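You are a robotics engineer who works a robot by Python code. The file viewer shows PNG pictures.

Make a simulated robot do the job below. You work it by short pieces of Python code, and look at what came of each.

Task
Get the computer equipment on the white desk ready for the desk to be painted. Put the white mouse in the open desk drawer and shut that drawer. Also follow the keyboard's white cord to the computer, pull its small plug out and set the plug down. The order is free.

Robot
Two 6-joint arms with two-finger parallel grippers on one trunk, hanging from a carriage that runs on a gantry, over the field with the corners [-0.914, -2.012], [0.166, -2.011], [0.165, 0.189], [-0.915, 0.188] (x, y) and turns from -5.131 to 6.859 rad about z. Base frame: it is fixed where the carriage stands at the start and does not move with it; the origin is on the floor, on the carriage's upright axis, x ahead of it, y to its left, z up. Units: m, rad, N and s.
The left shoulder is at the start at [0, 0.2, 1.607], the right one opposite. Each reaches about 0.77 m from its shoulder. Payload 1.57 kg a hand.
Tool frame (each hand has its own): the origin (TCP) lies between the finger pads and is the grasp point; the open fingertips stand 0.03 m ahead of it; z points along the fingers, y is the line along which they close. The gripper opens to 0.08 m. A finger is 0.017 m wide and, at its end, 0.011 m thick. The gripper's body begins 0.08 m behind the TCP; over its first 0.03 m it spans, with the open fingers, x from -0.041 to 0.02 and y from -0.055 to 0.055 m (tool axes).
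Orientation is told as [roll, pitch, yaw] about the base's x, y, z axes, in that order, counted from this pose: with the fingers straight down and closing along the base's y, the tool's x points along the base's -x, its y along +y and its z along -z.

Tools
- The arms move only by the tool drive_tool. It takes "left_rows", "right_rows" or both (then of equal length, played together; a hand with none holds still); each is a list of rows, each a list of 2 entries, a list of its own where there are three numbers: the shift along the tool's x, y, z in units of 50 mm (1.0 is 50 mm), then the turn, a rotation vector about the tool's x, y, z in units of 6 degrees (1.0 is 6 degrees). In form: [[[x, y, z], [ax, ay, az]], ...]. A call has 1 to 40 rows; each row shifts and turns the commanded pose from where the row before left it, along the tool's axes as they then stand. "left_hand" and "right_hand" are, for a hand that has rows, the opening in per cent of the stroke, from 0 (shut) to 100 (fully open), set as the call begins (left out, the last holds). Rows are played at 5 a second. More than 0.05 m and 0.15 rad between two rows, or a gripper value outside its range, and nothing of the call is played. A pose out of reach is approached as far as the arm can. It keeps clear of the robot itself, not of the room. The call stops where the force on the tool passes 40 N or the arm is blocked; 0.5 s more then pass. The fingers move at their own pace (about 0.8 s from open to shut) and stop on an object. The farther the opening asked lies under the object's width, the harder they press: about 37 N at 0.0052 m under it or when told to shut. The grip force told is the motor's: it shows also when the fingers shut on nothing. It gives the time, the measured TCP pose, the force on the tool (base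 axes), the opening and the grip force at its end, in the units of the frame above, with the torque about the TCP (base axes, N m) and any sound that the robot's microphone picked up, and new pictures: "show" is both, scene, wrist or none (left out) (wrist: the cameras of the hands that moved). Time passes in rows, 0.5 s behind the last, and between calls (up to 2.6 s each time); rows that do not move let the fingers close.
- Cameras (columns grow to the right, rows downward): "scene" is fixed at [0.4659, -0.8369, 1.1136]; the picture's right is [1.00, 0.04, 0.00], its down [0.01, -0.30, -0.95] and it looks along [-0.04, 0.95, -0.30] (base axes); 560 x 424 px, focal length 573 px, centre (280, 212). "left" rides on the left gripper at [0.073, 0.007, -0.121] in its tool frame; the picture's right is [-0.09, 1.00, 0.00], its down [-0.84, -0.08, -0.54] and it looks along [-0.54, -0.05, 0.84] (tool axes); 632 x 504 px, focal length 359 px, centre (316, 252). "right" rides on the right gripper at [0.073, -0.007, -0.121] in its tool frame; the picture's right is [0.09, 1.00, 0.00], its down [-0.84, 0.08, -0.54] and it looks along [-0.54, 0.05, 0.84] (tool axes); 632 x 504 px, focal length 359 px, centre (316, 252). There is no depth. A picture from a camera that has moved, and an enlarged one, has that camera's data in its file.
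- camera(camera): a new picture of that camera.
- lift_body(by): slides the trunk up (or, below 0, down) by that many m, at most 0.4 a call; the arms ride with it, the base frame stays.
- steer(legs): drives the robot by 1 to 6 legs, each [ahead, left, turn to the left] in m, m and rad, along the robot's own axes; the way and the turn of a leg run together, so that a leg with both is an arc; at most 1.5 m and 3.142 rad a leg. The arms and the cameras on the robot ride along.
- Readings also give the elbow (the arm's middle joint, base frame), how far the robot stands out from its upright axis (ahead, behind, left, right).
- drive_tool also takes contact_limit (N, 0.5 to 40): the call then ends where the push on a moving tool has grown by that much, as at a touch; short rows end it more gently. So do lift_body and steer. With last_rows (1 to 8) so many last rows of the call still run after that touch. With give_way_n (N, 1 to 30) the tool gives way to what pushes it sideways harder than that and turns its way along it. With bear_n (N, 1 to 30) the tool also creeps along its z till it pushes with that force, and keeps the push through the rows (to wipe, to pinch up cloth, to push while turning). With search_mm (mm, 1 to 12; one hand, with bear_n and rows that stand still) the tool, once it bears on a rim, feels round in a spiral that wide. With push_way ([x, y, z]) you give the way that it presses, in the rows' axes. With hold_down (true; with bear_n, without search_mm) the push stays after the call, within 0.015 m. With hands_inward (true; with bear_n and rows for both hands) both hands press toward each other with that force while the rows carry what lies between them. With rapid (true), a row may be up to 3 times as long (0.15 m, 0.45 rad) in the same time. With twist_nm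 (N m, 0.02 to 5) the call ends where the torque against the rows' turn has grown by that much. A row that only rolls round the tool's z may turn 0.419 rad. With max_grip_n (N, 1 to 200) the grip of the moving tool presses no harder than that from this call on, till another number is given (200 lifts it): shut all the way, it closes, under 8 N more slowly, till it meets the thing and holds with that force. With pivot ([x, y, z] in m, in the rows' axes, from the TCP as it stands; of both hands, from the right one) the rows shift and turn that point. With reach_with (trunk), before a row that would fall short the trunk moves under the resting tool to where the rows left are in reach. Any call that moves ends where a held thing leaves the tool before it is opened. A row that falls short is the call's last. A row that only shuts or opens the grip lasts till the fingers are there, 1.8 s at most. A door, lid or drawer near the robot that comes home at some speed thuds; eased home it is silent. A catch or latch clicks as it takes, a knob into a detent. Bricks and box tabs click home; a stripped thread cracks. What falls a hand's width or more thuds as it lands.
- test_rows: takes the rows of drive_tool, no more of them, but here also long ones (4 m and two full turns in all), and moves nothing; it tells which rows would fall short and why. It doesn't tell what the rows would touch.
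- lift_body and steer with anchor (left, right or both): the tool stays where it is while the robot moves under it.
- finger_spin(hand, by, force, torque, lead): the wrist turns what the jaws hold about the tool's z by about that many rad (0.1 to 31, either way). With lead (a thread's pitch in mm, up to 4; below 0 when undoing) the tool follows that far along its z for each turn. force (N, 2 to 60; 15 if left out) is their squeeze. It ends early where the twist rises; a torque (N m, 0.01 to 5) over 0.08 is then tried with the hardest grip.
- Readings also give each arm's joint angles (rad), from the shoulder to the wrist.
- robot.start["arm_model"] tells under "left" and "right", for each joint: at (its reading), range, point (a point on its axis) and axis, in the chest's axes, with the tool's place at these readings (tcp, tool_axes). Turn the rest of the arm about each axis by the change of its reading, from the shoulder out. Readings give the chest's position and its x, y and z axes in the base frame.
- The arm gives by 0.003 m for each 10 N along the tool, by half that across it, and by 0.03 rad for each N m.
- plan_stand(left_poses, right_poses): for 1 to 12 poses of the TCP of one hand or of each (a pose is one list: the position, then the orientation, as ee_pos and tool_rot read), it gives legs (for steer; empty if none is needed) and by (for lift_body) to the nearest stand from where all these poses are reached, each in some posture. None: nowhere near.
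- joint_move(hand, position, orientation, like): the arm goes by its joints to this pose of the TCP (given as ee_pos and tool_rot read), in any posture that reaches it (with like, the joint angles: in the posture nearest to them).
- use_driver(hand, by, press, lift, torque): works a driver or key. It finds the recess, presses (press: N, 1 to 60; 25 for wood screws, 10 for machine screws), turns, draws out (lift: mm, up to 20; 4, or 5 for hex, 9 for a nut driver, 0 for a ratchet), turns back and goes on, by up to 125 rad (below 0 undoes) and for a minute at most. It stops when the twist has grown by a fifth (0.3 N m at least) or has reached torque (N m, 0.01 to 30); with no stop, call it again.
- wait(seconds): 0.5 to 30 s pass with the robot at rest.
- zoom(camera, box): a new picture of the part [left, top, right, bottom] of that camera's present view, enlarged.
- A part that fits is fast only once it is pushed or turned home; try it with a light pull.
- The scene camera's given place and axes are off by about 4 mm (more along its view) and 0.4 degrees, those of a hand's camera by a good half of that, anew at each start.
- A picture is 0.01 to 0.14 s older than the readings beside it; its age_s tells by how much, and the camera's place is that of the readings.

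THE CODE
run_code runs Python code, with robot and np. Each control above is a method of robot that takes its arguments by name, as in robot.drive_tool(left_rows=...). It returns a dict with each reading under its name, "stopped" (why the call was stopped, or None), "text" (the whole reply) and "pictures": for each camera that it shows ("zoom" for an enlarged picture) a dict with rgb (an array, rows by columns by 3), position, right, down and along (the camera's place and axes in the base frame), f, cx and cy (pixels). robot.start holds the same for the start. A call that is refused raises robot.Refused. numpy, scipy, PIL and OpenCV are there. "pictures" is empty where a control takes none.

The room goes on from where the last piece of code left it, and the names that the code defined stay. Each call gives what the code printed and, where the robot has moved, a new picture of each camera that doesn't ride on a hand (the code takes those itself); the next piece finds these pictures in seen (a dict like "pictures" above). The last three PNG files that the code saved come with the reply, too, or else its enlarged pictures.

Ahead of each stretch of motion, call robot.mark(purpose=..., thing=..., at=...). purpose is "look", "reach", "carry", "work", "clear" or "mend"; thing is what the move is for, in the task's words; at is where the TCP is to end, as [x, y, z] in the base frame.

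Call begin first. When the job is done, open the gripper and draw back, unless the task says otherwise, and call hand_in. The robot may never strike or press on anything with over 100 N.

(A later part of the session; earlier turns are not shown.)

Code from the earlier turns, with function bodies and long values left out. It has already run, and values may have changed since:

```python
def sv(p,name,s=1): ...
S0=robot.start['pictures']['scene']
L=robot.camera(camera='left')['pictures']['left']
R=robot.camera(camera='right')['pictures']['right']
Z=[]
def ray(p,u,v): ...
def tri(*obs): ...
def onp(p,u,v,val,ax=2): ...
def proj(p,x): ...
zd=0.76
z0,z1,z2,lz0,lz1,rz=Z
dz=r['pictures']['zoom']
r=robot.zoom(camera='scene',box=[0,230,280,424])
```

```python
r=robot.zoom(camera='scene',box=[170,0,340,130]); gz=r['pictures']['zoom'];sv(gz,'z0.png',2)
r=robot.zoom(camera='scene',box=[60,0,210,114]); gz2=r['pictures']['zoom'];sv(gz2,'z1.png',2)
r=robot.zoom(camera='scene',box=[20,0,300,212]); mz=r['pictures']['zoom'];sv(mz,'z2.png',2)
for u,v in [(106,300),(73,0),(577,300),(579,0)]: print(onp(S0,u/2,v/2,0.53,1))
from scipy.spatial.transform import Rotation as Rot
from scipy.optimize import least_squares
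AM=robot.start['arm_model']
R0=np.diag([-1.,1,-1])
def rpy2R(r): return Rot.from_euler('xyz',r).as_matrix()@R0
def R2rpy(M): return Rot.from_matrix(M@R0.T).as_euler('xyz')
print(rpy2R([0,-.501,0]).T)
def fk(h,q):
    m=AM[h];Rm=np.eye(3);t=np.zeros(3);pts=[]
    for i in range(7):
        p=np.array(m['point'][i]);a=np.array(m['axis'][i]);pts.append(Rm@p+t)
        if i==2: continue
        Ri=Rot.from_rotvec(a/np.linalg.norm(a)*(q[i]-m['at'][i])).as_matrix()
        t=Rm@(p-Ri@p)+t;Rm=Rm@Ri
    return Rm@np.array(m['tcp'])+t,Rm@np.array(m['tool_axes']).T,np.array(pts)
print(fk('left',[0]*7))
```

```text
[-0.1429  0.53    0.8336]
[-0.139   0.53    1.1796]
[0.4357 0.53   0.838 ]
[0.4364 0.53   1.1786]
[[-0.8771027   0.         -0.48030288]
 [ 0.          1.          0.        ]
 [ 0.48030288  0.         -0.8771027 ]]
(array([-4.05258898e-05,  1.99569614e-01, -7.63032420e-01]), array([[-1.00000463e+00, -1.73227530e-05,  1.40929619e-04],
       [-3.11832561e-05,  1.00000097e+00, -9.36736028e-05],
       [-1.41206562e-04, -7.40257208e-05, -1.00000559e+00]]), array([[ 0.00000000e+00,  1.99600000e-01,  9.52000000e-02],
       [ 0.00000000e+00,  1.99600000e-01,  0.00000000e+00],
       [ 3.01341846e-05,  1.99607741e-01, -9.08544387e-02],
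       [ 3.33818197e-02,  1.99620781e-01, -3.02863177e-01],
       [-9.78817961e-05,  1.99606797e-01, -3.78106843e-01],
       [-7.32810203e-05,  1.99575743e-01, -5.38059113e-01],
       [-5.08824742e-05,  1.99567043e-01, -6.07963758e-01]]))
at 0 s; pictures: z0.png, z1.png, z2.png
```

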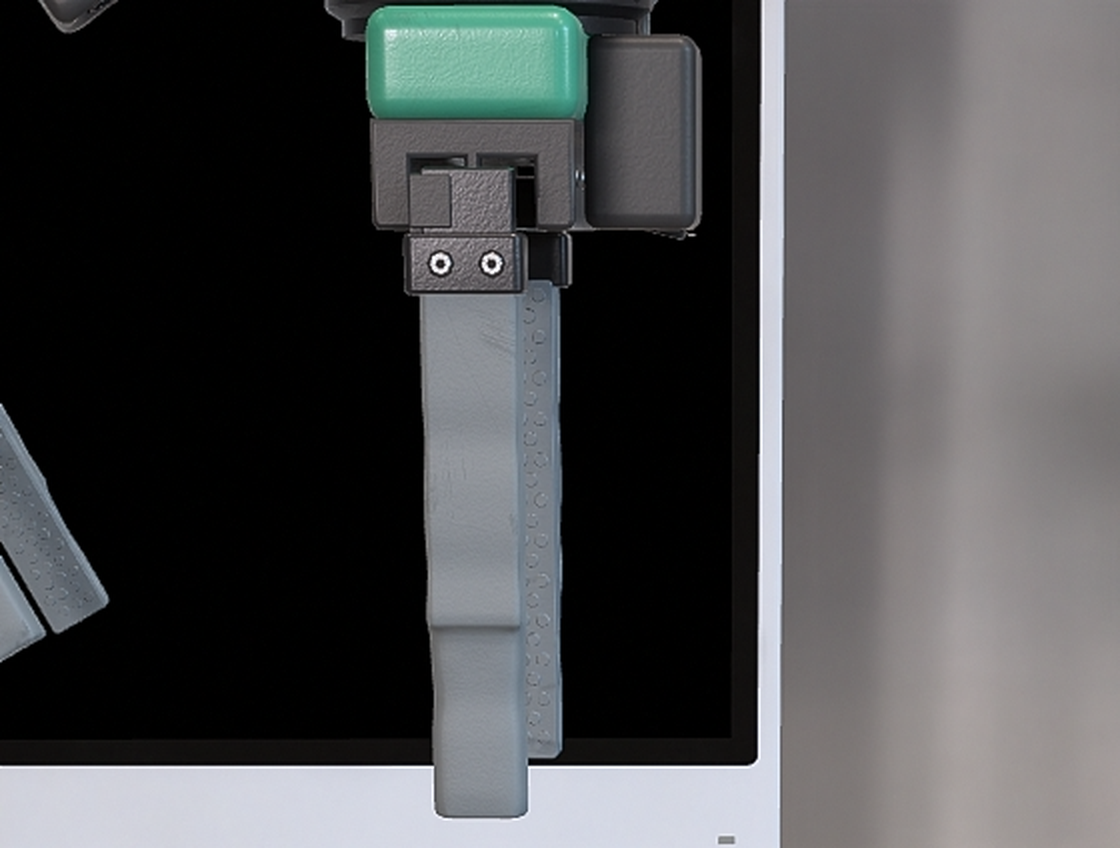

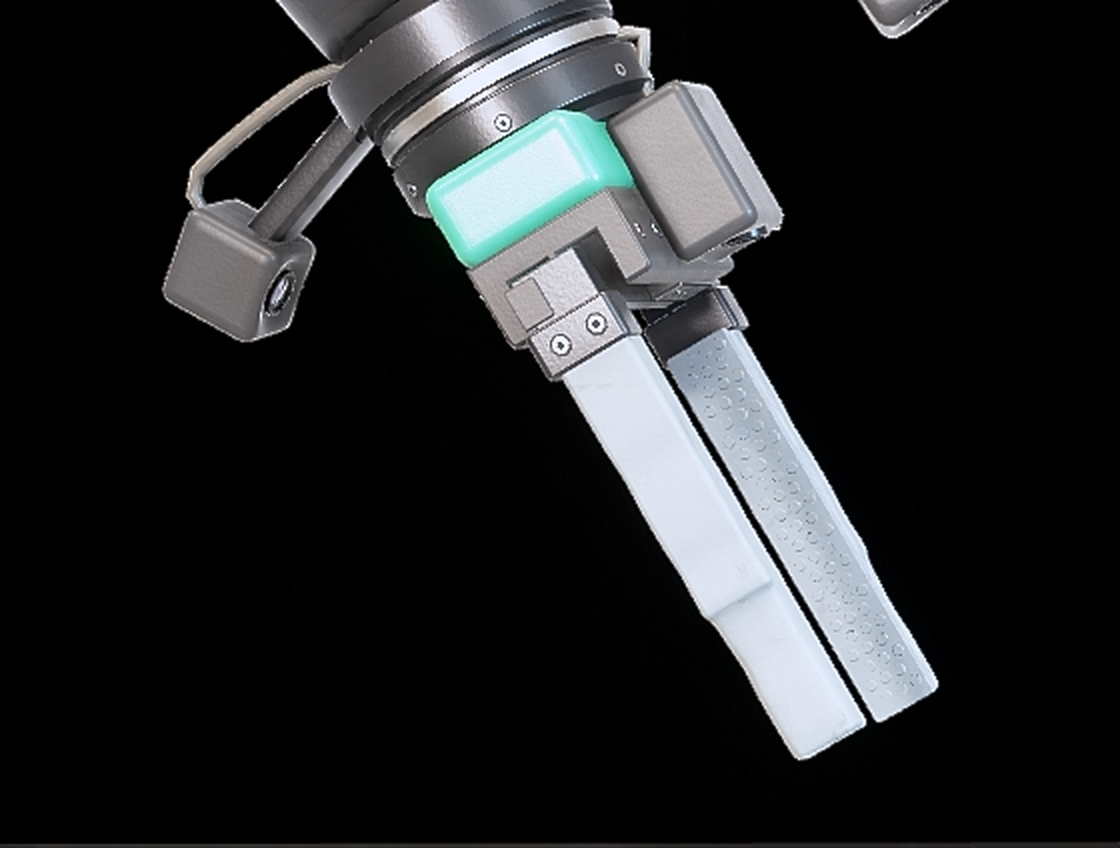

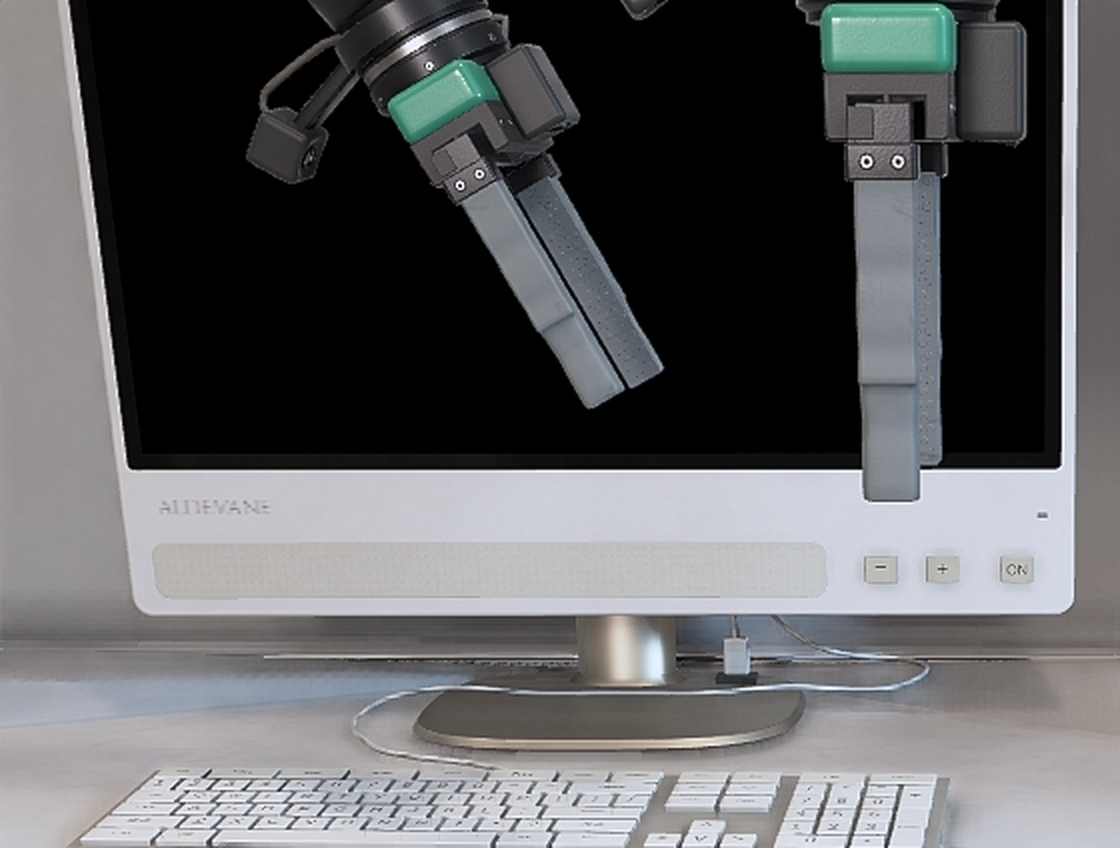

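```python
IDX=[0,1,3,4,5,6]
def rod(a,t):
    K=np.array([[0,-a[2],a[1]],[a[2],0,-a[0]],[-a[1],a[0],0]]);return np.eye(3)+np.sin(t)*K+(1-np.cos(t))*K@K
_M={h:dict(P=np.array(AM[h]['point']),A=np.array([np.array(a)/(np.linalg.norm(a) or 1) for a in AM[h]['axis']]),at=np.array(AM[h]['at']),tcp=np.array(AM[h]['tcp']),T=np.array(AM[h]['tool_axes']).T,rg=np.array(AM[h]['range'])) for h in AM}
def fk(h,q):
    m=_M[h];Rm=np.eye(3);t=np.zeros(3);pts=[]
    for i in range(7):
        p=m['P'][i];pts.append(Rm@p+t)
        if i==2: continue
        Ri=rod(m['A'][i],q[i]-m['at'][i]);t=Rm@(p-Ri@p)+t;Rm=Rm@Ri
    return Rm@m['tcp']+t,Rm@m['T'],np.array(pts)
def ik(h,pos,Rw,chest,q0,head=0):
    Rh=rod([0,0,1],head);pl=Rh.T@(np.array(pos)-chest);Rl=Rh.T@Rw
    def f(x):
        q=np.zeros(7);q[IDX]=x;p,Rm,_=fk(h,q);return np.r_[p-pl,0.15*(Rm-Rl).ravel()]
    s=least_squares(f,np.array(q0)[IDX],method='lm');q=np.zeros(7);q[IDX]=s.x
    rg=_M[h]['rg'][IDX];mar=np.minimum(s.x-rg[:,0],rg[:,1]-s.x).min()
    return q,float(np.linalg.norm(s.fun)),float(mar)
def Rzx(z,x):
    z=np.array(z,float);z/=np.linalg.norm(z);x=np.array(x,float);x-=z*(x@z);x/=np.linalg.norm(x);return np.c_[x,np.cross(z,x),z]
np.set_printoptions(precision=4,suppress=True,linewidth=160)
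qL0=np.array(robot.start['left_joint angles']);qR0=np.array(robot.start['right_joint angles'])
a=np.radians(13);Rplug=Rzx([0,np.cos(a),-np.sin(a)],[0,0,1])
for chest in ([0.16,-0.08,1.24],[0.16,-0.12,1.22],[0.16,-0.1,1.20]):
  chest=np.array(chest)
  for pit in (0.6,0.7):
    print(chest,pit)
    Rm=rpy2R([0,-pit,0]);Rd=rpy2R([0,-pit,-0.3])
    for n,p,Rr,q0 in [('mouse',[.672,.298,.794],Rm,[.3,.6,0,1,0,-.8,0]),('pre',[.63,.298,.86],Rm,[.3,.6,0,1,0,-.8,0]),('mid',[.63,.12,.84],Rm,[.3,.6,0,1,0,-.8,0]),('over',[.58,-.04,.80],Rd,[.3,.6,0,1,0,-.8,0]),('in',[.57,-.05,.683],Rd,[.3,.6,0,1,0,-.8,0])]:
        print(' ',n,*ik('left',p,Rr,chest,q0))
  for y in (0.42,0.5,0.57):
    for q0 in ([1.2,0,0,1.5,1,.5,2],[1.2,0,0,1.5,-1,.5,-2],[1.2,0,0,1.5,1,-.5,2],[1.2,0,0,1.5,-1,-.5,-2]):
        print('  plug',y,*ik('left',[.22,y,.795+(0.57-y)*.23],Rplug,chest,q0))
```

```text
[ 0.16 -0.08  1.24] 0.6
  mouse [ 0.4339  0.5534  0.      1.0734  0.2714 -1.087  -0.494 ] 2.777802381853688e-06 -0.12708632176339374
  pre [ 0.4796  0.4368  0.      1.5567  0.2655 -1.4524 -0.4375] 2.7778023818503524e-06 -0.49248659104409076
  mid [ 0.0012  0.2782  0.      1.723   0.0006 -1.4014 -0.001 ] 2.777802381848216e-06 -0.44142259086755264
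  over [-0.388   0.1833  0.      1.6868 -0.052  -1.2724  0.088 ] 2.7778023818614795e-06 -0.31251431480230063
  in [-0.4291  0.2049  0.      1.1566 -0.1049 -0.7683  0.1823] 2.777802381849567e-06 0.19161702393994262
[ 0.16 -0.08  1.24] 0.7
  mouse [ 0.4524  0.4884  0.      1.1303  0.3416 -0.998  -0.5462] 2.7778023818478554e-06 -0.03806075016613841
  pre [ 0.5019  0.373   0.      1.6029  0.3231 -1.3515 -0.4701] 2.77780238184976e-06 -0.391591451308426
  mid [ 0.0012  0.2093  0.      1.7642  0.0008 -1.2736 -0.0011] 2.777802381840454e-06 -0.3136793235825279
  over [-0.3931  0.1186  0.      1.7152 -0.0661 -1.137   0.0992] 2.7778023818499073e-06 -0.17703420802013703
  in [-0.4368  0.1567  0.      1.1624 -0.1499 -0.6292  0.2264] 2.777802381851377e-06 0.3307490109774637
  plug 0.42 [ 0.9342 -0.5232  0.      1.8878  1.6739  0.6215  1.609 ] 2.7778023818129703e-06 0.628705133623748
  plug 0.42 [ 0.9346 -0.5233  0.      1.8881 -1.4677 -0.6212 -1.5327] 2.777802381852139e-06 0.3387093606120656
  plug 0.42 [ 0.9342 -0.5232  0.      1.8878  1.6739  0.6215  1.609 ] 2.7778023818313446e-06 0.628705133623175
  plug 0.42 [ 0.9346 -0.5233  0.      1.8881 -1.4677 -0.6212 -1.5327] 2.777802381866554e-06 0.33870936061262447
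  plug 0.5 [ 1.2143 -0.2824  0.      1.6593  1.7022  0.35    1.5146] 2.7778023818385812e-06 0.6531771127885657
  plug 0.5 [ 1.2146 -0.2825  0.      1.6596 -1.4392 -0.3499 -1.6273] 2.777802381847732e-06 0.6100767757073131
  plug 0.5 [ 1.2143 -0.2824  0.      1.6593  1.7022  0.35    1.5146] 2.7778023818673215e-06 0.6531771127880919
  plug 0.5 [ 1.2146 -0.2825  0.      1.6596 -1.4392 -0.3499 -1.6273] 2.777802381840196e-06 0.6100767757059015
  plug 0.57 [ 1.3168 -0.047   0.      1.369   1.5137  0.2477  1.688 ] 2.7778023818303425e-06 0.5507053867294285
  plug 0.57 [ 1.3169 -0.047   0.      1.3694 -1.6275 -0.2476 -1.4541] 2.777802381861484e-06 0.5505553542819066
  plug 0.57 [ 1.3168 -0.047   0.      1.369   1.5137  0.2477  1.688 ] 2.7778023818473264e-06 0.5507053867297835
  plug 0.57 [ 1.3169 -0.047   0.      1.3694 -1.6275 -0.2476 -1.4541] 2.777802381820436e-06 0.5505553542815753
[ 0.16 -0.12  1.22] 0.6
  mouse [ 0.516   0.6306  0.      1.0167  0.3131 -1.1302 -0.575 ] 2.7778023818337057e-06 -0.1702300471348308
  pre [ 0.567   0.5224  0.      1.4953  0.309  -1.4981 -0.507 ] 2.7778023818474793e-06 -0.5381668933903911
  mid [ 0.1173  0.3067  0.      1.7683  0.0664 -1.4786 -0.103 ] 2.7778023818475263e-06 -0.5186226699568388
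  over [-0.2682  0.1552  0.      1.8112  0.0183 -1.3667 -0.0299] 2.777802381871809e-06 -0.4067883571971427
  in [-0.3087  0.1285  0.      1.349  -0.0065 -0.8776  0.0114] 2.7778023818490184e-06 0.08231451441048421
[ 0.16 -0.12  1.22] 0.7
  mouse [ 0.5367  0.5639  0.      1.0817  0.3887 -1.0531 -0.627 ] 2.7778023818233926e-06 -0.09318296655965841
  pre [ 0.5916  0.4594  0.      1.5462  0.3726 -1.4074 -0.5381] 2.7778023818515683e-06 -0.4474431505258962
  mid [ 0.1236  0.2365  0.      1.8132  0.0814 -1.3543 -0.1122] 2.777802381826132e-06 -0.39434114259183195
  over [-0.2662  0.0876  0.      1.8402  0.0231 -1.2283 -0.0335] 2.777802381855099e-06 -0.26837432863540833
  in [-0.3093  0.0775  0.      1.355  -0.009  -0.7327  0.0138] 2.7778023818647393e-06 0.22726053911524602
  plug 0.42 [ 1.1109 -0.4331  0.      1.9288  1.9231  0.4788  1.2891] 2.777802381856243e-06 0.6368789219133415
  plug 0.42 [ 1.1113 -0.4331  0.      1.929  -1.2183 -0.4785 -1.8528] 2.7778023818342897e-06 0.48140240584726546
  plug 0.42 [ 1.1113 -0.4331  0.      1.929   5.0649 -0.4785 -1.8528] 2.777802381858394e-06 -2.202550647767341
  plug 0.42 [ 1.1113 -0.4331  0.      1.929  -1.2183 -0.4785 -1.8528] 2.777802381831614e-06 0.4814024058489016
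  plug 0.5 [ 1.2808 -0.1798  0.      1.661   2.0385  0.3173  1.1492] 2.777802381840711e-06 0.586687386756203
  plug 0.5 [ 1.2811 -0.1798  0.      1.6612 -1.1028 -0.3172 -1.9927] 2.777802381844929e-06 0.5863735910595933
  plug 0.5 [ 1.2811 -0.1798  0.      1.6612 -1.1028 -0.3172  4.2905] 2.7778023818540476e-06 -1.2884812615835122
  plug 0.5 [ 1.2811 -0.1798  0.      1.6612 -1.1028 -0.3172 -1.9927] 2.7778023818469164e-06 0.5863735910652783
  plug 0.57 [1.353  0.062  0.     1.3325 1.825  0.2192 1.3603] 2.7778023818324813e-06 0.5145491749183022
  plug 0.57 [ 1.3532  0.0619  0.      1.3328 -1.3161 -0.2192 -1.7817] 2.7778023818630003e-06 0.5143480694751419
  plug 0.57 [1.353  0.062  0.     1.3325 1.825  0.2192 1.3603] 2.777802381859289e-06 0.5145491749181648
  plug 0.57 [ 1.3532  0.0619  0.      1.3328 -1.3161 -0.2192 -1.7817] 2.777802381830775e-06 0.5143480694750877
[ 0.16 -0.1   1.2 ] 0.6
  mouse [ 0.4758  0.5884  0.      1.1787  0.2776 -1.2333 -0.4962] 2.7778023818440437e-06 -0.27335183399929264
  pre [ 0.5244  0.5129  0.      1.6023  0.2866 -1.5803 -0.4426] 2.7778023818424983e-06 -0.6203517111144352
  mid [ 0.0594  0.3271  0.      1.8277  0.0335 -1.5557 -0.0495] 2.7778023818460847e-06 -0.5958059620697145
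  over [-0.3293  0.1925  0.      1.8477 -0.0167 -1.4406  0.0264] 2.7778023818668505e-06 -0.48064572493344326
  in [-0.3703  0.1383  0.      1.4219 -0.0484 -0.962   0.0858] 2.7778023818576183e-06 -0.002096343720768279
[ 0.16 -0.1   1.2 ] 0.7
  mouse [ 0.4955  0.5221  0.      1.2401  0.3426 -1.1476 -0.5374] 2.7778023818243163e-06 -0.1876640386605195
  pre [ 0.548   0.4478  0.      1.6556  0.3435 -1.4855 -0.4671] 2.777802381845685e-06 -0.5255702605688206
  mid [ 0.0627  0.2551  0.      1.8763  0.0407 -1.4326 -0.0535] 2.777802381847455e-06 -0.472647495683415
  over [-0.3311  0.1229  0.      1.882  -0.0208 -1.3053  0.0293] 2.777802381865651e-06 -0.34534277526126655
  in [-0.3746  0.0841  0.      1.4334 -0.0658 -0.8201  0.1021] 2.7778023818627217e-06 0.13985369215139365
  plug 0.42 [ 1.0353 -0.5031  0.      2.0525  1.9655  0.5686  1.2443] 2.7778023817997553e-06 0.5131609739201926
  plug 0.42 [ 1.0359 -0.5032  0.      2.0527 -1.1759 -0.5683 -1.8976] 2.777802381839577e-06 0.3916245150600203
  plug 0.42 [ 1.0353 -0.5031  0.      2.0525 -4.3177  0.5686  7.5275] 2.7778023817957497e-06 -4.525530547455874
  plug 0.42 [ 1.0359 -0.5032  0.      2.0527 -1.1759 -0.5683 -1.8976] 2.7778023818476296e-06 0.39162451506184803
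  plug 0.5 [ 1.2508 -0.2541  0.      1.8108  2.1761  0.3818  1.0045] 2.777802381822432e-06 0.6166642281959411
  plug 0.5 [ 1.2512 -0.2542  0.      1.8109 -0.9652 -0.3816 -2.1374] 2.777802381844443e-06 0.5783307499465443
  plug 0.5 [ 1.2512 -0.2542  0.      1.8109 -0.9652 -0.3816  4.1458] 2.7778023818173122e-06 -1.1438074319858638
  plug 0.5 [ 1.2512 -0.2542  0.      1.8109 -0.9652 -0.3816 -2.1374] 2.7778023818396464e-06 0.5783307499454702
  plug 0.57 [ 1.3362 -0.0237  0.      1.5201  2.1683  0.2774  1.0088] 2.7778023818284757e-06 0.5313148918207578
  plug 0.57 [ 1.3365 -0.0237  0.      1.5203 -0.9731 -0.2773 -2.1331] 2.7778023818476733e-06 0.5310393308606949
  plug 0.57 [ 1.3365 -0.0237  0.      1.5203 -0.9731 -0.2773  4.1501] 2.777802381841135e-06 -1.1481002761116992
  plug 0.57 [ 1.3365 -0.0237  0.      1.5203 -0.9731 -0.2773 -2.1331] 2.7778023818299195e-06 0.5310393308602201
at 0 s; pictures: none, as the robot has not moved
```

```python
print('side wall seen up to',onp(L,700/1.5,556/1.5,0.9,0),onp(L,945/1.5,640/1.5,0.9,0),onp(L,935/1.5,745/1.5,0.53,1))
for chest in ([0.16,-0.06,1.30],[0.16,-0.06,1.31],[0.16,-0.08,1.29]):
  chest=np.array(chest)
  for pit in (0.6,0.7):
    print(chest,pit)
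    Rm=rpy2R([0,-pit,0]);Rd=rpy2R([0,-pit,-0.3])
    q0=[.3,.6,0,1,0,-.8,0]
    for n,p,Rr,dz_ in [('mouse',[.674,.298,.794],Rm,0),('pre',[.61,.25,.88],rpy2R([0,-pit-0.15,0]),0),('lift',[.674,.29,.83],Rm,0),('mid',[.66,.1,.83],Rm,0),('over',[.6,-.06,.81],Rd,0),('in0',[.6,-.06,.70],Rd,-.11),('in',[.6,-.06,.683],Rd,-.11)]:
        q,e,m=ik('left',p,Rr,chest+[0,0,dz_],q0);print(' ',n,q,round(e,4),round(m,3))
print('handle',onp(dz,588/2,735/2,-0.22,1),onp(dz,588/2,735/2,0.683),onp(dz,495/2,690/2,0.689),'front face',onp(dz,35/2,600/2,0.7258),onp(dz,40/2,788/2,0.641))
print('front face R',onp(rz,170/1.5,72/1.5,0.72),onp(rz,215/1.5,690/1.5,0.72),'back',onp(rz,220/1.5,68/1.5,0.7258),onp(rz,248/1.5,702/1.5,0.7258))
print('shut drawer',tri((S0,470/2,620/2),(rz,722/1.5,50/1.5)),tri((S0,478/2,616/2),(rz,735/1.5,66/1.5)),'handle',onp(S0,233/2,580/2,0.683))
```

```text
side wall seen up to [0.9    0.4612 0.979 ] [0.9    0.7343 1.0963] [0.654  0.53   1.1729]
[ 0.16 -0.06  1.3 ] 0.6
  mouse [ 0.3885  0.596   0.      0.7348  0.3057 -0.7902 -0.5443] 0.0 0.17
  pre [ 0.3563  0.1628  0.      1.7102  0.2613 -1.168  -0.3703] 0.0 -0.208
  lift [ 0.3707  0.5256  0.      1.0211  0.2465 -0.9934 -0.4469] 0.0 -0.033
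  mid [-0.1058  0.3596  0.      1.2995 -0.0683 -1.0628  0.1207] 0.0 -0.103
  over [-0.4705  0.2994  0.      1.3082 -0.1129 -1.0174  0.2007] 0.0 -0.057
  in0 [-0.4705  0.2994  0.      1.3082 -0.1129 -1.0174  0.2007] 0.0 -0.057
  in [-0.4705  0.3088  0.      1.2217 -0.1189 -0.9407  0.2115] 0.0 0.019
[ 0.16 -0.06  1.3 ] 0.7
  mouse [ 0.4054  0.5279  0.      0.7996  0.4006 -0.7094 -0.628 ] 0.0 0.25
  pre [ 0.3744  0.1077  0.      1.714   0.3258 -1.0317 -0.4254] 0.0 -0.072
  lift [ 0.3869  0.461   0.      1.0753  0.3158 -0.8989 -0.5027] 0.0 0.061
  mid [-0.1111  0.2964  0.      1.3397 -0.0885 -0.9412  0.1374] 0.0 0.019
  over [-0.4794  0.24    0.      1.3383 -0.1483 -0.8918  0.2315] 0.0 0.068
  in0 [-0.4794  0.24    0.      1.3383 -0.1483 -0.8918  0.2315] 0.0 0.068
  in [-0.4794  0.2511  0.      1.2496 -0.1587 -0.8151  0.2472] 0.0 0.145
[ 0.16 -0.06  1.31] 0.6
  mouse [ 0.3885  0.628   0.      0.6268  0.331  -0.7181 -0.579 ] 0.0 0.242
  pre [ 0.3563  0.1582  0.      1.6739  0.2661 -1.1285 -0.382 ] 0.0 -0.169
  lift [ 0.3707  0.5348  0.      0.9619  0.2551 -0.9449 -0.4619] 0.0 0.015
  mid [-0.1058  0.3625  0.      1.2527 -0.0701 -1.0191  0.1243] 0.0 -0.059
  over [-0.4705  0.3042  0.      1.2585 -0.1162 -0.9728  0.2068] 0.0 -0.013
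  in0 [-0.4705  0.3042  0.      1.2585 -0.1162 -0.9728  0.2068] 0.0 -0.013
  in [-0.4705  0.317   0.      1.1659 -0.1233 -0.8936  0.2187] 0.0 0.066
[ 0.16 -0.06  1.31] 0.7
  mouse [ 0.4054  0.5558  0.      0.7018  0.4359 -0.6456 -0.6733] 0.0 0.314
  pre [ 0.3744  0.1048  0.      1.6755  0.3342 -0.9925 -0.4412] 0.0 -0.033
  lift [ 0.3869  0.4702  0.      1.0167  0.3289 -0.8519 -0.5231] 0.0 0.108
  mid [-0.1111  0.3001  0.      1.2919 -0.0916 -0.8972  0.1423] 0.0 0.063
  over [-0.4794  0.2459  0.      1.2872 -0.1541 -0.8471  0.2404] 0.0 0.113
  in0 [-0.4794  0.2459  0.      1.2872 -0.1541 -0.8471  0.2404] 0.0 0.113
  in [-0.4794  0.2604  0.      1.1926 -0.1663 -0.768   0.2581] 0.0 0.192
[ 0.16 -0.08  1.29] 0.6
  mouse [ 0.432   0.623   0.      0.7283  0.3282 -0.823  -0.5911] 0.0 0.137
  pre [ 0.4141  0.193   0.      1.7115  0.2971 -1.2135 -0.4178] 0.0 -0.254
  lift [ 0.4148  0.5541  0.      1.0129  0.2695 -1.0242 -0.4912] 0.0 -0.064
  mid [-0.0525  0.3526  0.      1.3526 -0.0332 -1.1063  0.0583] 0.0 -0.146
  over [-0.4194  0.2651  0.      1.4016 -0.0767 -1.0714  0.1355] 0.0 -0.111
  in0 [-0.4194  0.2651  0.      1.4016 -0.0767 -1.0714  0.1355] 0.0 -0.111
  in [-0.4194  0.2702  0.      1.3222 -0.0802 -0.9974  0.1423] 0.0 -0.037
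[ 0.16 -0.08  1.29] 0.7
  mouse [ 0.4502  0.5537  0.      0.7975  0.4244 -0.7487 -0.6738] 0.0 0.211
  pre [ 0.4345  0.1377  0.      1.7176  0.3661 -1.0829 -0.475 ] 0.0 -0.123
  lift [ 0.4325  0.4889  0.      1.07    0.3422 -0.935  -0.5478] 0.0 0.025
  mid [-0.0551  0.2884  0.      1.3939 -0.0427 -0.9836  0.0659] 0.0 -0.024
  over [-0.4258  0.2047  0.      1.4308 -0.1002 -0.942   0.1555] 0.0 0.018
  in0 [-0.4258  0.2047  0.      1.4308 -0.1002 -0.942   0.1555] 0.0 0.018
  in [-0.4258  0.2117  0.      1.349  -0.1063 -0.8675  0.1653] 0.0 0.092
handle [ 0.5902 -0.22    0.6884] [ 0.5918 -0.2121  0.683 ] [ 0.5584 -0.1925  0.689 ] front face [ 0.3789 -0.1939  0.7258] [ 0.3788 -0.1951  0.641 ]
front face R [ 0.378  -0.1968  0.72  ] [ 0.7961 -0.1991  0.72  ] back [ 0.3734 -0.1717  0.7258] [ 0.8003 -0.1735  0.7258]
shut drawer (array([0.3502, 0.088 , 0.6348]), [0.0005, 0.0005]) (array([0.3569, 0.0977, 0.6341]), [0.0001, 0.0001]) handle [0.1478 0.0621 0.683 ]
at 0 s; pictures: none, as the robot has not moved
```

```python
from scipy.interpolate import PchipInterpolator
from scipy.spatial.transform import RotationSpline
ST=dict(robot.start)
def upd(r,show=True):
    for k,v in r.items():
        if k not in('pictures','text'): ST[k]=v
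    if show: print(r['text'])
    return r
def pose(h): return np.array(ST[h+'_ee_pos']),rpy2R(ST[h+'_tool_rot'])
def path(h,wps,n=None,v=0.035,w=0.11,start=None,ease=True):
    p0,Rs=start or pose(h)
    P=[p0]+[np.array(p,float) for p,_ in wps];Rr=[Rs]
    for _,r in wps: Rr.append(Rr[-1] if r is None else r)
    d=[max(np.linalg.norm(P[i+1]-P[i])/v,Rot.from_matrix(Rr[i].T@Rr[i+1]).magnitude()/w,1e-3) for i in range(len(P)-1)]
    s=np.r_[0,np.cumsum(d)]
    if n is None: n=int(np.ceil(s[-1]))+(2 if ease else 0)
    vel=np.ones(n)
    if ease and n>=4: vel[[0,-1]]=0.35;vel[[1,-2]]=0.75
    t=np.r_[0,np.cumsum(vel)];t=t/t[-1]*s[-1]
    return list(zip(PchipInterpolator(s,np.array(P))(t),RotationSpline(s,Rot.from_matrix(Rr))(t).as_matrix()))
def rows(ps):
    return [[(a[1].T@(b[0]-a[0])/0.05).tolist(),(Rot.from_matrix(a[1].T@b[1]).as_rotvec()/np.radians(6)).tolist()] for a,b in zip(ps[:-1],ps[1:])]
def chk(h,ps,chest=None,q=None,verbose=False):
    chest=np.array(ST['chest position']) if chest is None else np.array(chest);q=np.array(ST[h+'_joint angles']) if q is None else q
    ms=[];es=[];dq=0
    for p,r in ps:
        q2,e,m=ik(h,p,r,chest,q,ST['robot x, y, heading'][2]);dq=max(dq,abs(q2-q).max());q=q2;ms.append(m);es.append(e)
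        if verbose: print(p,q,round(e,4),round(m,3))
    print(h,'n',len(ps)-1,'min margin',round(min(ms),3),'at',int(np.argmin(ms)),'err',round(max(es),4),'max dq',round(dq,2),'end q',q);return q
def azt(az,tilt):
    az,tilt=np.radians([az,tilt]);return rpy2R([0,-tilt,az])
Rp0=azt(30,55);Rp1=azt(45,55)
tip0=np.array([0.515,-0.24,0.683]);tip1=np.array([0.515,0.07,0.683])
off=np.array([0.158,-0.06,-0.13]);c1=np.array(ST['chest position'])+off
pl,Rl=pose('left');pr,Rr=pose('right')
q=chk('left',path('left',[([0.605,0.275,0.903],rpy2R([0,-0.9,0]))],start=(pl+off,Rl)),c1)
print(ik('left',[0.605,0.275,0.903],rpy2R([0,-0.9,0]),np.array([.159,-.06,1.31]),q))
q=chk('right',path('right',[(tip0-0.03*Rp0[:,2]+[0,0,c1[2]-1.2],Rp0)],start=(pr+off,Rr)),c1,verbose=True)
q=chk('right',path('right',[(tip1-0.03*Rp1[:,2],Rp1)],start=(tip0-0.03*Rp0[:,2],Rp0)),[.159,-.06,1.2],q)
robot.mark(purpose='reach',thing='white mouse',at=[0.674,0.298,0.794])
r=upd(robot.steer(legs=[[0.158,-0.06,0]]),False);print(r['stopped'])
if not r['stopped']: r=upd(robot.lift_body(by=-0.13))
```

```text
left n 10 min margin 0.135 at 0 err 0.0 max dq 0.25 end q [ 0.4646  0.304   0.      0.6928  1.1863 -0.3883 -1.4607]
(array([ 0.4651,  0.1093,  0.    ,  1.7305,  0.4206, -1.0361, -0.5265]), 2.7778023818385207e-06, -0.07613460136223815)
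[ 0.5501 -0.1252  0.9032] [-0.3306  0.8054  0.      0.1459  0.     -0.9514  0.3297] 0.0 0.009
[ 0.5482 -0.1296  0.9058] [-0.323   0.9232  0.     -0.1456 -0.0026 -0.7444  0.3075] 0.0 -0.181
[ 0.544  -0.1389  0.9112] [-0.3043  1.0231  0.     -0.4284 -0.0036 -0.4902  0.2545] 0.0 -0.463
[ 0.5385 -0.1514  0.9186] [-0.273   1.0899  0.     -0.6668  0.0347 -0.2238  0.1396] 0.0 -0.702
[ 0.533  -0.1638  0.9259] [-0.2328  1.1216  0.     -0.8384 -1.2525  0.0315  1.3412] 0.0 -0.873
[ 0.5274 -0.1763  0.9332] [-0.1818  1.1304  0.     -0.9674 -0.299   0.2306  0.2895] 0.0 -1.002
[ 0.5219 -0.1887  0.9405] [-0.1175  1.122   0.     -1.0634 -0.301   0.4276  0.1758] 0.0 -1.098
[ 0.5164 -0.2012  0.9478] [-0.0376  1.1008  0.     -1.1303 -0.3571  0.6056  0.0943] 0.0 -1.165
[ 0.5109 -0.2137  0.9551] [ 0.0596  1.0712  0.     -1.1703 -0.4443  0.7604  0.0186] 0.0 -1.205
[ 0.5053 -0.2261  0.9624] [ 0.1739  1.037   0.     -1.185  -0.5603  0.8878 -0.0532] 0.0 -1.22
[ 0.4998 -0.2386  0.9698] [ 0.3022  1.002   0.     -1.1754 -0.7039  0.9856 -0.1159] 0.0 -1.21
[ 0.4957 -0.2479  0.9752] [ 0.4038  0.9767  0.     -1.1532 -0.827   1.0415 -0.1518] 0.0 -1.188
[ 0.4937 -0.2523  0.9778] [ 0.4517  0.9653  0.     -1.1385 -0.888   1.0635 -0.164 ] 0.0 -1.173
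right n 12 min margin -1.22 at 9 err 0.0 max dq 1.29 end q [ 0.4517  0.9653  0.     -1.1385 -0.888   1.0635 -0.164 ]
right n 11 min margin -1.203 at 3 err 0.0 max dq 0.16 end q [-0.7177  1.0081  0.     -0.8565 -0.0766  0.8086  0.014 ]
None
time_s: 3.8
left_ee_pos: [0.3775, 0.1393, 0.9027]
left_tool_rot: [-0.001, -0.5, 0.005]
left_wrist_force: [-0.5, 0.1, -0.1]
left_torque: [0.0, 0.01, -0.03]
left_grip_width: 0.0799
left_grasp_force: 0.1
left_joint angles: [0.0, -0.44, 0.0, 1.768, 0.002, -0.826, -0.002]
left_elbow: [0.0488, 0.1396, 1.1881]
right_ee_pos: [0.5407, -0.1255, 0.9023]
right_tool_rot: [-0.001, 0.001, 0.007]
right_wrist_force: [-0.4, -0.5, -0.1]
right_torque: [0.02, 0.04, 0.03]
right_grip_width: 0.0799
right_grasp_force: 0.0
right_joint angles: [-0.328, 0.798, 0.0, 0.164, 0.0, -0.962, 0.328]
right_elbow: [0.3754, -0.1808, 1.2899]
trunk travel left (down, up): [-0.477, 0.159]
robot x, y, heading: [0.1493, -0.0622, 0.001]
stands out: [0.439, 0.153, 0.263, 0.28]
chest position: [0.1493, -0.0619, 1.4776]
chest axes: [[1.0, 0.0038, 0.0], [-0.0038, 1.0, 0.0], [0.0, 0.0, 1.0]]
at 4 s; pictures: scene
```

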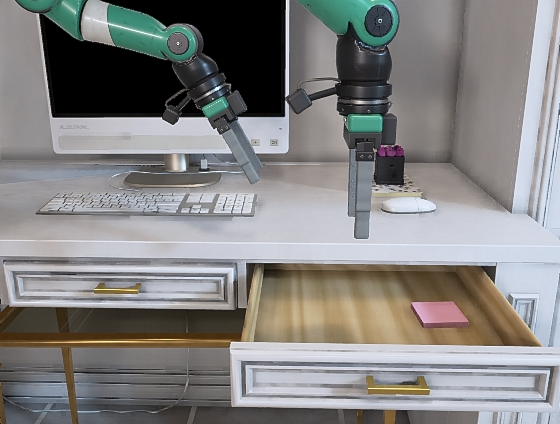

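```python
c1=np.array(ST['chest position'])
pL=path('left',[([0.605,0.275,0.90],rpy2R([0,-0.95,0]))],n=12)
pR=path('right',[(tip0-0.03*Rp0[:,2]+[0,0,c1[2]-1.195],Rp0)],n=12)
q=chk('left',pL,verbose=True)
print(ik('left',*pL[-1],np.array([.149,-.062,1.305]),q))
q=chk('right',pR,q=np.array([-.328,.7,0,.4,0,-1,.33]),verbose=True)
print(robot.test_rows(left_rows=rows(pL),right_rows=rows(pR))['text'])
L1=robot.camera(camera='left')['pictures']['left'];R1=robot.camera(camera='right')['pictures']['right']
sv(L1,'l.png',1.5);sv(R1,'r.png',1.5)
```

```text
[0.3775 0.1393 0.9027] [ 0.0097 -0.4425  0.      1.7684  0.005  -0.8261 -0.0084] 0.0 0.134
[0.3853 0.144  0.9026] [ 0.0465 -0.4254  0.      1.7507  0.0303 -0.8107 -0.0579] 0.0 0.149
[0.402  0.1539 0.9024] [ 0.116  -0.3865  0.      1.7095  0.0847 -0.7793 -0.1563] 0.0 0.181
[0.4243 0.1672 0.9021] [ 0.1921 -0.3308  0.      1.6472  0.158  -0.7386 -0.2746] 0.0 0.221
[0.4466 0.1805 0.9019] [ 0.2533 -0.271   0.      1.5759  0.2333 -0.697  -0.3832] 0.0 0.263
[0.4689 0.1938 0.9016] [ 0.3029 -0.2073  0.      1.4944  0.3134 -0.653  -0.4884] 0.0 0.307
[0.4912 0.2072 0.9013] [ 0.3435 -0.1391  0.      1.4013  0.4026 -0.6055 -0.597 ] 0.0 0.354
[0.5136 0.2205 0.9011] [ 0.3769 -0.0656  0.      1.294   0.5077 -0.5542 -0.718 ] 0.0 0.406
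[0.5359 0.2338 0.9008] [ 0.4046  0.015   0.      1.1682  0.6404 -0.4993 -0.8649] 0.0 0.461
[0.5582 0.2471 0.9006] [ 0.4278  0.1064  0.      1.0154  0.8229 -0.4425 -1.0622] 0.0 0.517
[0.5805 0.2604 0.9003] [ 0.4472  0.2178  0.      0.8151  1.1048 -0.39   -1.3622] 0.0 0.57
[0.5972 0.2703 0.9001] [ 0.4597  0.3347  0.      0.5873  1.4639 -0.3678 -1.7429] 0.0 0.552
[0.605 0.275 0.9  ] [ 0.4649  0.4346  0.      0.3774  1.7801 -0.383  -2.0805] 0.0 0.343
left n 12 min margin 0.134 at 0 err 0.0 max dq 0.38 end q [ 0.4649  0.4346  0.      0.3774  1.7801 -0.383  -2.0805]
(array([ 0.4662,  0.1191,  0.    ,  1.6882,  0.4611, -0.9644, -0.5607]), 2.777802381835306e-06, -0.0044792461911945525)
[ 0.5407 -0.1255  0.9023] [-0.3338  0.7587  0.      0.2511 -0.0007 -1.0101  0.3283] 0.0004 -0.05
[ 0.5391 -0.1299  0.9051] [-0.3261  0.9125  0.     -0.12   -0.0035 -0.7605  0.3063] 0.0 -0.155
[ 0.5356 -0.1392  0.911 ] [-0.307   1.0179  0.     -0.4118 -0.005  -0.5027  0.254 ] 0.0 -0.447
[ 0.531  -0.1516  0.9189] [-0.2754  1.0883  0.     -0.6531  0.0294 -0.2368  0.1433] 0.0 -0.688
[ 0.5264 -0.164   0.9268] [-0.235   1.1233  0.     -0.8263 -1.7321  0.0294  1.8198] 0.0 -0.861
[ 0.5218 -0.1765  0.9347] [-0.1845  1.1353  0.     -0.9566 -0.3156  0.2147  0.3064] 0.0 -0.992
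[ 0.5172 -0.1889  0.9426] [-0.1211  1.1304  0.     -1.0541 -0.3088  0.4099  0.186 ] 0.0 -1.089
[ 0.5126 -0.2013  0.9504] [-0.043   1.1129  0.     -1.1229 -0.3617  0.5868  0.1048] 0.0 -1.158
[ 0.508  -0.2138  0.9583] [ 0.0509  1.0867  0.     -1.1652 -0.4456  0.7416  0.0314] 0.0 -1.2
[ 0.5034 -0.2262  0.9662] [ 0.1603  1.0557  0.     -1.1825 -0.557   0.8705 -0.0374] 0.0 -1.217
[ 0.4988 -0.2386  0.9741] [ 0.2822  1.0234  0.     -1.176  -0.694   0.9717 -0.0972] 0.0 -1.211
[ 0.4953 -0.2479  0.98  ] [ 0.3783  0.9996  0.     -1.1564 -0.8112  1.0311 -0.1316] 0.0 -1.191
[ 0.4937 -0.2523  0.9828] [ 0.4235  0.9888  0.     -1.143  -0.8692  1.0549 -0.1436] 0.0 -1.178
right n 12 min margin -1.217 at 9 err 0.0004 max dq 1.76 end q [ 0.4235  0.9888  0.     -1.143  -0.8692  1.0549 -0.1436]
right hand would fall short: row 1, 2, 3, 4, 5, 6, 7, 8, 9, 10, 11, 12 (row 1: joint 3 at its end (1 is at the shoulder); short by 0.004 m and 0.017 rad; another posture of the arm reaches the last pose; with reach_with the robot looks for a place from which the rows are in reach)
at 4 s; pictures: scene, l.png, r.png
```

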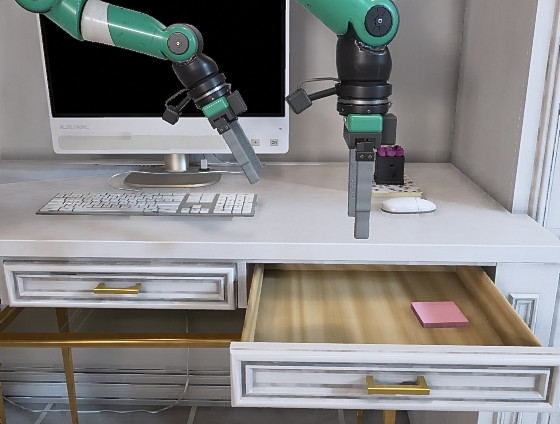

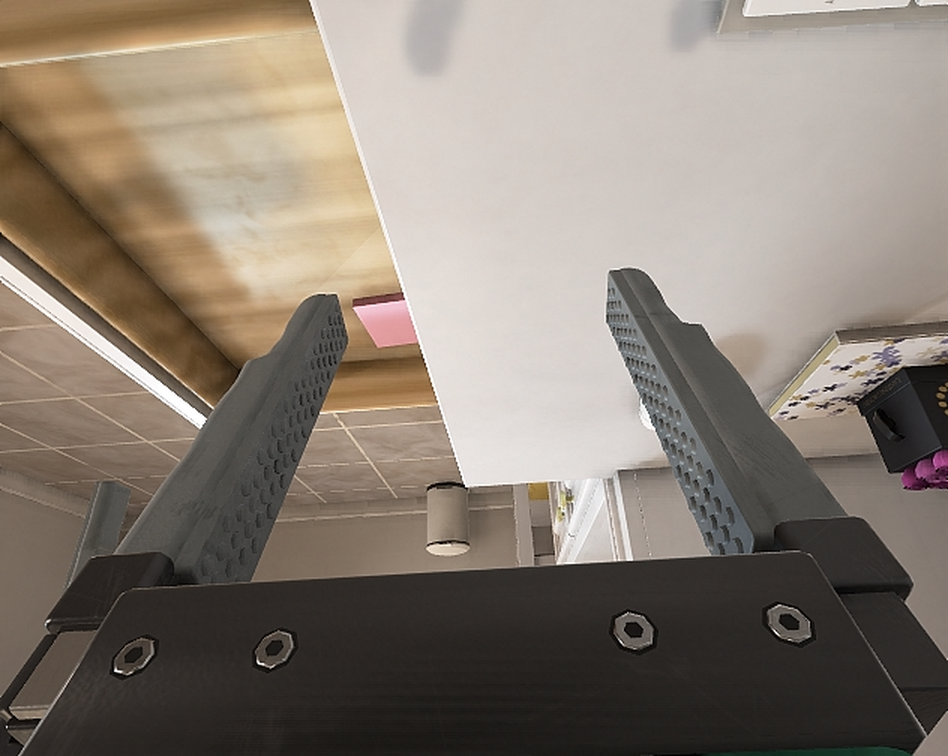

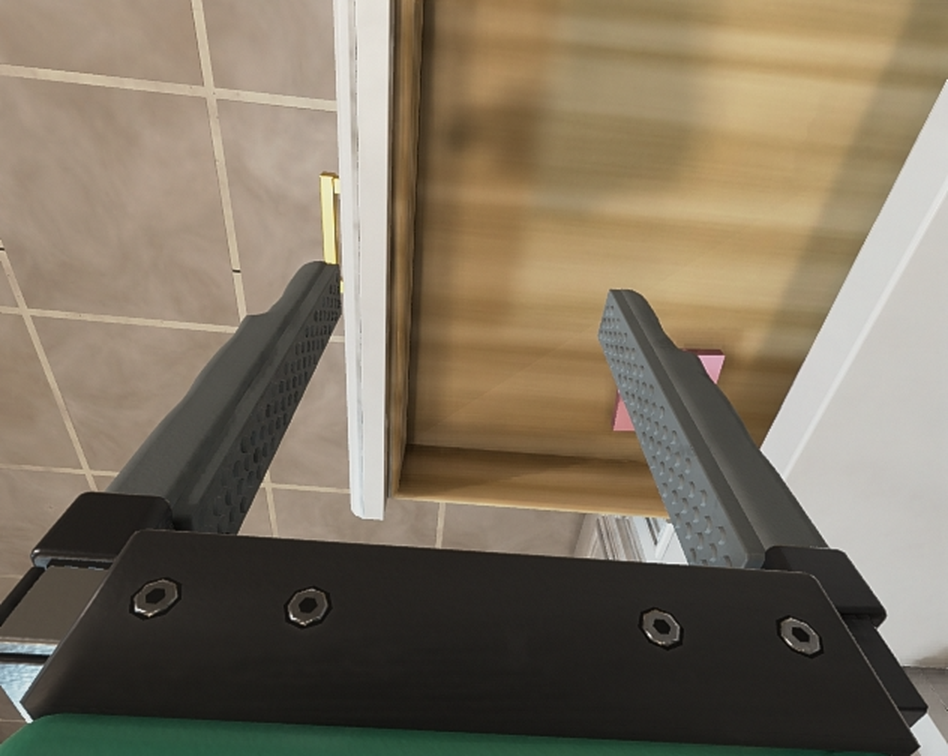

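```python
print('handle',tri((R1,328/1.5,174/1.5),(dz,486/2,722/2)))
qR=np.array(ST['right_joint angles'])
for az0,tl in [(30,55),(35,58),(32,60)]:
    Rp0=azt(az0,tl);Rp1=azt(az0+15,tl)
    tgt=tip0-0.03*Rp0[:,2]+[0,0,c1[2]-1.195]
    q,e,m=ik('right',tgt,Rp0,c1,[-.45,-.1,0,1.5,-1.1,-.8,1.3]);print(az0,tl,q,e,m)
    pts=np.array([fk('right',qR+(q-qR)*t)[0]+c1 for t in np.linspace(0,1,9)]);print(pts.T)
    chk('right',path('right',[(tip1-0.03*Rp1[:,2],Rp1)],start=(tip0-0.03*Rp0[:,2],Rp0)),[.149,-.062,1.195],q)
pL=path('left',[([0.595,0.272,0.903],rpy2R([0,-0.97,0]))],n=9)
q=chk('left',pL);print(ik('left',*pL[-1],np.array([.149,-.062,1.33]),q))
```

```text
handle (array([ 0.5503, -0.2121,  0.6871]), [0.0026, 0.0026])
30 55 [ 0.4225 -0.1976  0.      1.6443 -2.2253  0.9927  1.8509] 2.121320241829416e-09 0.6370236297108289
[[ 0.5412  0.6148  0.6666  0.6912  0.6885  0.6628  0.6194  0.5625  0.4937]
 [-0.1281 -0.1922 -0.243  -0.2741 -0.2838 -0.2769 -0.2627 -0.2519 -0.2523]
 [ 0.9033  0.901   0.9263  0.9657  1.0036  1.0271  1.0292  1.0116  0.9828]]
right n 11 min margin -0.126 at 11 err 0.0 max dq 0.15 end q [-0.699   0.0791  0.      1.3491 -2.9881  0.4748  2.9558]
35 58 [ 0.4986 -0.148   0.      1.5499 -2.1144  1.0915  1.6725] 2.1213203545409804e-09 0.747932173482285
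[[ 0.5412  0.6165  0.6693  0.6945  0.6923  0.6667  0.623   0.5649  0.4942]
 [-0.1281 -0.1938 -0.2476 -0.2822 -0.2951 -0.2901 -0.2754 -0.2611 -0.2546]
 [ 0.9033  0.9012  0.9263  0.9653  1.0028  1.0261  1.0285  1.0108  0.9815]]
right n 11 min margin 0.229 at 11 err 0.0 max dq 0.15 end q [-0.6302  0.0765  0.      1.303  -2.6329  0.4296  2.5427]
32 60 [ 0.4921 -0.1792  0.      1.5449 -2.0619  1.0202  1.6495] 2.121320307984068e-09 0.8004554702315452
[[ 0.5412  0.6119  0.6613  0.6848  0.6827  0.6583  0.6165  0.5607  0.493 ]
 [-0.1281 -0.1939 -0.2484 -0.2846 -0.2997 -0.2964 -0.2819 -0.2652 -0.2538]
 [ 0.9033  0.8985  0.9195  0.9544  0.9897  1.0135  1.0189  1.0058  0.9806]]
right n 11 min margin 0.134 at 11 err 0.0 max dq 0.15 end q [-0.6673  0.0624  0.      1.2864 -2.7287  0.3329  2.6727]
left n 9 min margin 0.134 at 0 err 0.0 max dq 0.38 end q [ 0.4751  0.3232  0.      0.5863  1.5811 -0.3878 -1.8657]
(array([ 0.4764,  0.0734,  0.    ,  1.6377,  0.5188, -0.8676, -0.6376]), 2.7778023818322712e-06, 0.0923370882417951)
at 4 s; pictures: none, as the robot has not moved
```

```python
tip0=np.array([0.515,-0.228,0.683])
Rp0=azt(27,57);Rp1=azt(45,57)
tgt=tip0-0.03*Rp0[:,2]+[0,0,c1[2]-1.195]
q,e,m=ik('right',tgt,Rp0,c1,[.4,-.2,0,1.6,.9,-.9,-1.3]);print(q,e,m)
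print(np.array([fk('right',qR+(q-qR)*t)[0]+c1 for t in np.linspace(0,1,9)]).T)
chk('right',path('right',[(tip1-0.03*Rp1[:,2],Rp1)],start=(tip0-0.03*Rp0[:,2],Rp0)),[.149,-.062,1.195],q)
assert m>0.01 and e<1e-3
robot.mark(purpose='reach',thing='open desk drawer',at=tgt.tolist())
r=upd(robot.joint_move(hand='right',position=tgt.tolist(),orientation=R2rpy(Rp0).tolist(),like=q.tolist()),False);print(r['stopped'],ST['right_ee_pos'],ST['right_joint angles'],ST['chest position'])
assert not r['stopped']
robot.mark(purpose='reach',thing='white mouse',at=[0.674,0.298,0.794])
pL=path('left',[([0.59,0.27,0.903],rpy2R([0,-0.97,0]))],n=9)
r=upd(robot.drive_tool(left_rows=rows(pL),right_rows=[[[0,0,0],[0,0,0]]]*9,left_hand=100,right_hand=0),False);print(r['stopped'],ST['left_ee_pos'],ST['left_joint angles'],ST['chest position'])
assert not r['stopped']
print(ik('left',*pose('left'),np.array([.149,-.062,1.305]),[.47,.07,0,1.6,.5,-.87,-.6]))
r=upd(robot.lift_body(by=1.307-ST['chest position'][2],anchor='left'))
L2=robot.camera(camera='left')['pictures']['left'];sv(L2,'l.png',1.5)
```

```text
[ 0.3486 -0.2426  0.      1.6507  0.9431 -0.8594 -1.2608] 2.121320402972163e-09 0.10053441837345145
[[ 0.5412  0.5444  0.5453  0.5434  0.5389  0.5314  0.5212  0.5081  0.4926]
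 [-0.1281 -0.1412 -0.1552 -0.1698 -0.1847 -0.1996 -0.2139 -0.2273 -0.2394]
 [ 0.9033  0.8853  0.8747  0.872   0.8775  0.8914  0.9135  0.9438  0.9819]]
right n 11 min margin 0.101 at 0 err 0.0 max dq 0.14 end q [-0.6979  0.0695  0.      1.3286  0.1822 -0.4112 -0.2144]
None [0.4924, -0.2397, 0.9826] [0.358, -0.241, 0.0, 1.651, 0.942, -0.867, -1.264] [0.1494, -0.0619, 1.4778]
None [0.5898, 0.2704, 0.9036] [0.478, 0.29, 0.0, 0.648, 1.511, -0.398, -1.792] [0.1493, -0.0619, 1.4778]
(array([ 0.4838,  0.0617,  0.    ,  1.7592,  0.491 , -0.9696, -0.5809]), 2.7778023818375356e-06, -0.009632141873459843)
time_s: 12.1
left_ee_pos: [0.5892, 0.2712, 0.9027]
left_tool_rot: [-0.008, -0.971, 0.003]
left_wrist_force: [0.6, -0.1, 0.3]
left_torque: [-0.01, -0.03, 0.01]
left_grip_width: 0.0799
left_grasp_force: 0.1
left_joint angles: [0.475, 0.063, 0.0, 1.751, 0.487, -0.96, -0.579]
left_elbow: [0.1941, 0.1598, 1.0091]
right_ee_pos: [0.4924, -0.2395, 0.8129]
right_tool_rot: [0.001, -0.993, 0.472]
right_wrist_force: [-0.2, 0.2, 0.6]
right_torque: [0.02, 0.01, -0.02]
right_grip_width: 0.0
right_grasp_force: 28.4
right_joint angles: [0.358, -0.243, 0.0, 1.653, 0.944, -0.867, -1.265]
right_elbow: [0.1103, -0.2495, 1.0055]
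trunk travel left (down, up): [-0.306, 0.33]
robot x, y, heading: [0.1494, -0.0622, 0.001]
stands out: [0.472, 0.1, 0.386, 0.322]
chest position: [0.1501, -0.0609, 1.3077]
chest axes: [[1.0, 0.0038, 0.0], [-0.0038, 1.0, 0.0], [0.0, 0.0, 1.0]]
at 12 s; pictures: scene, l.png
```

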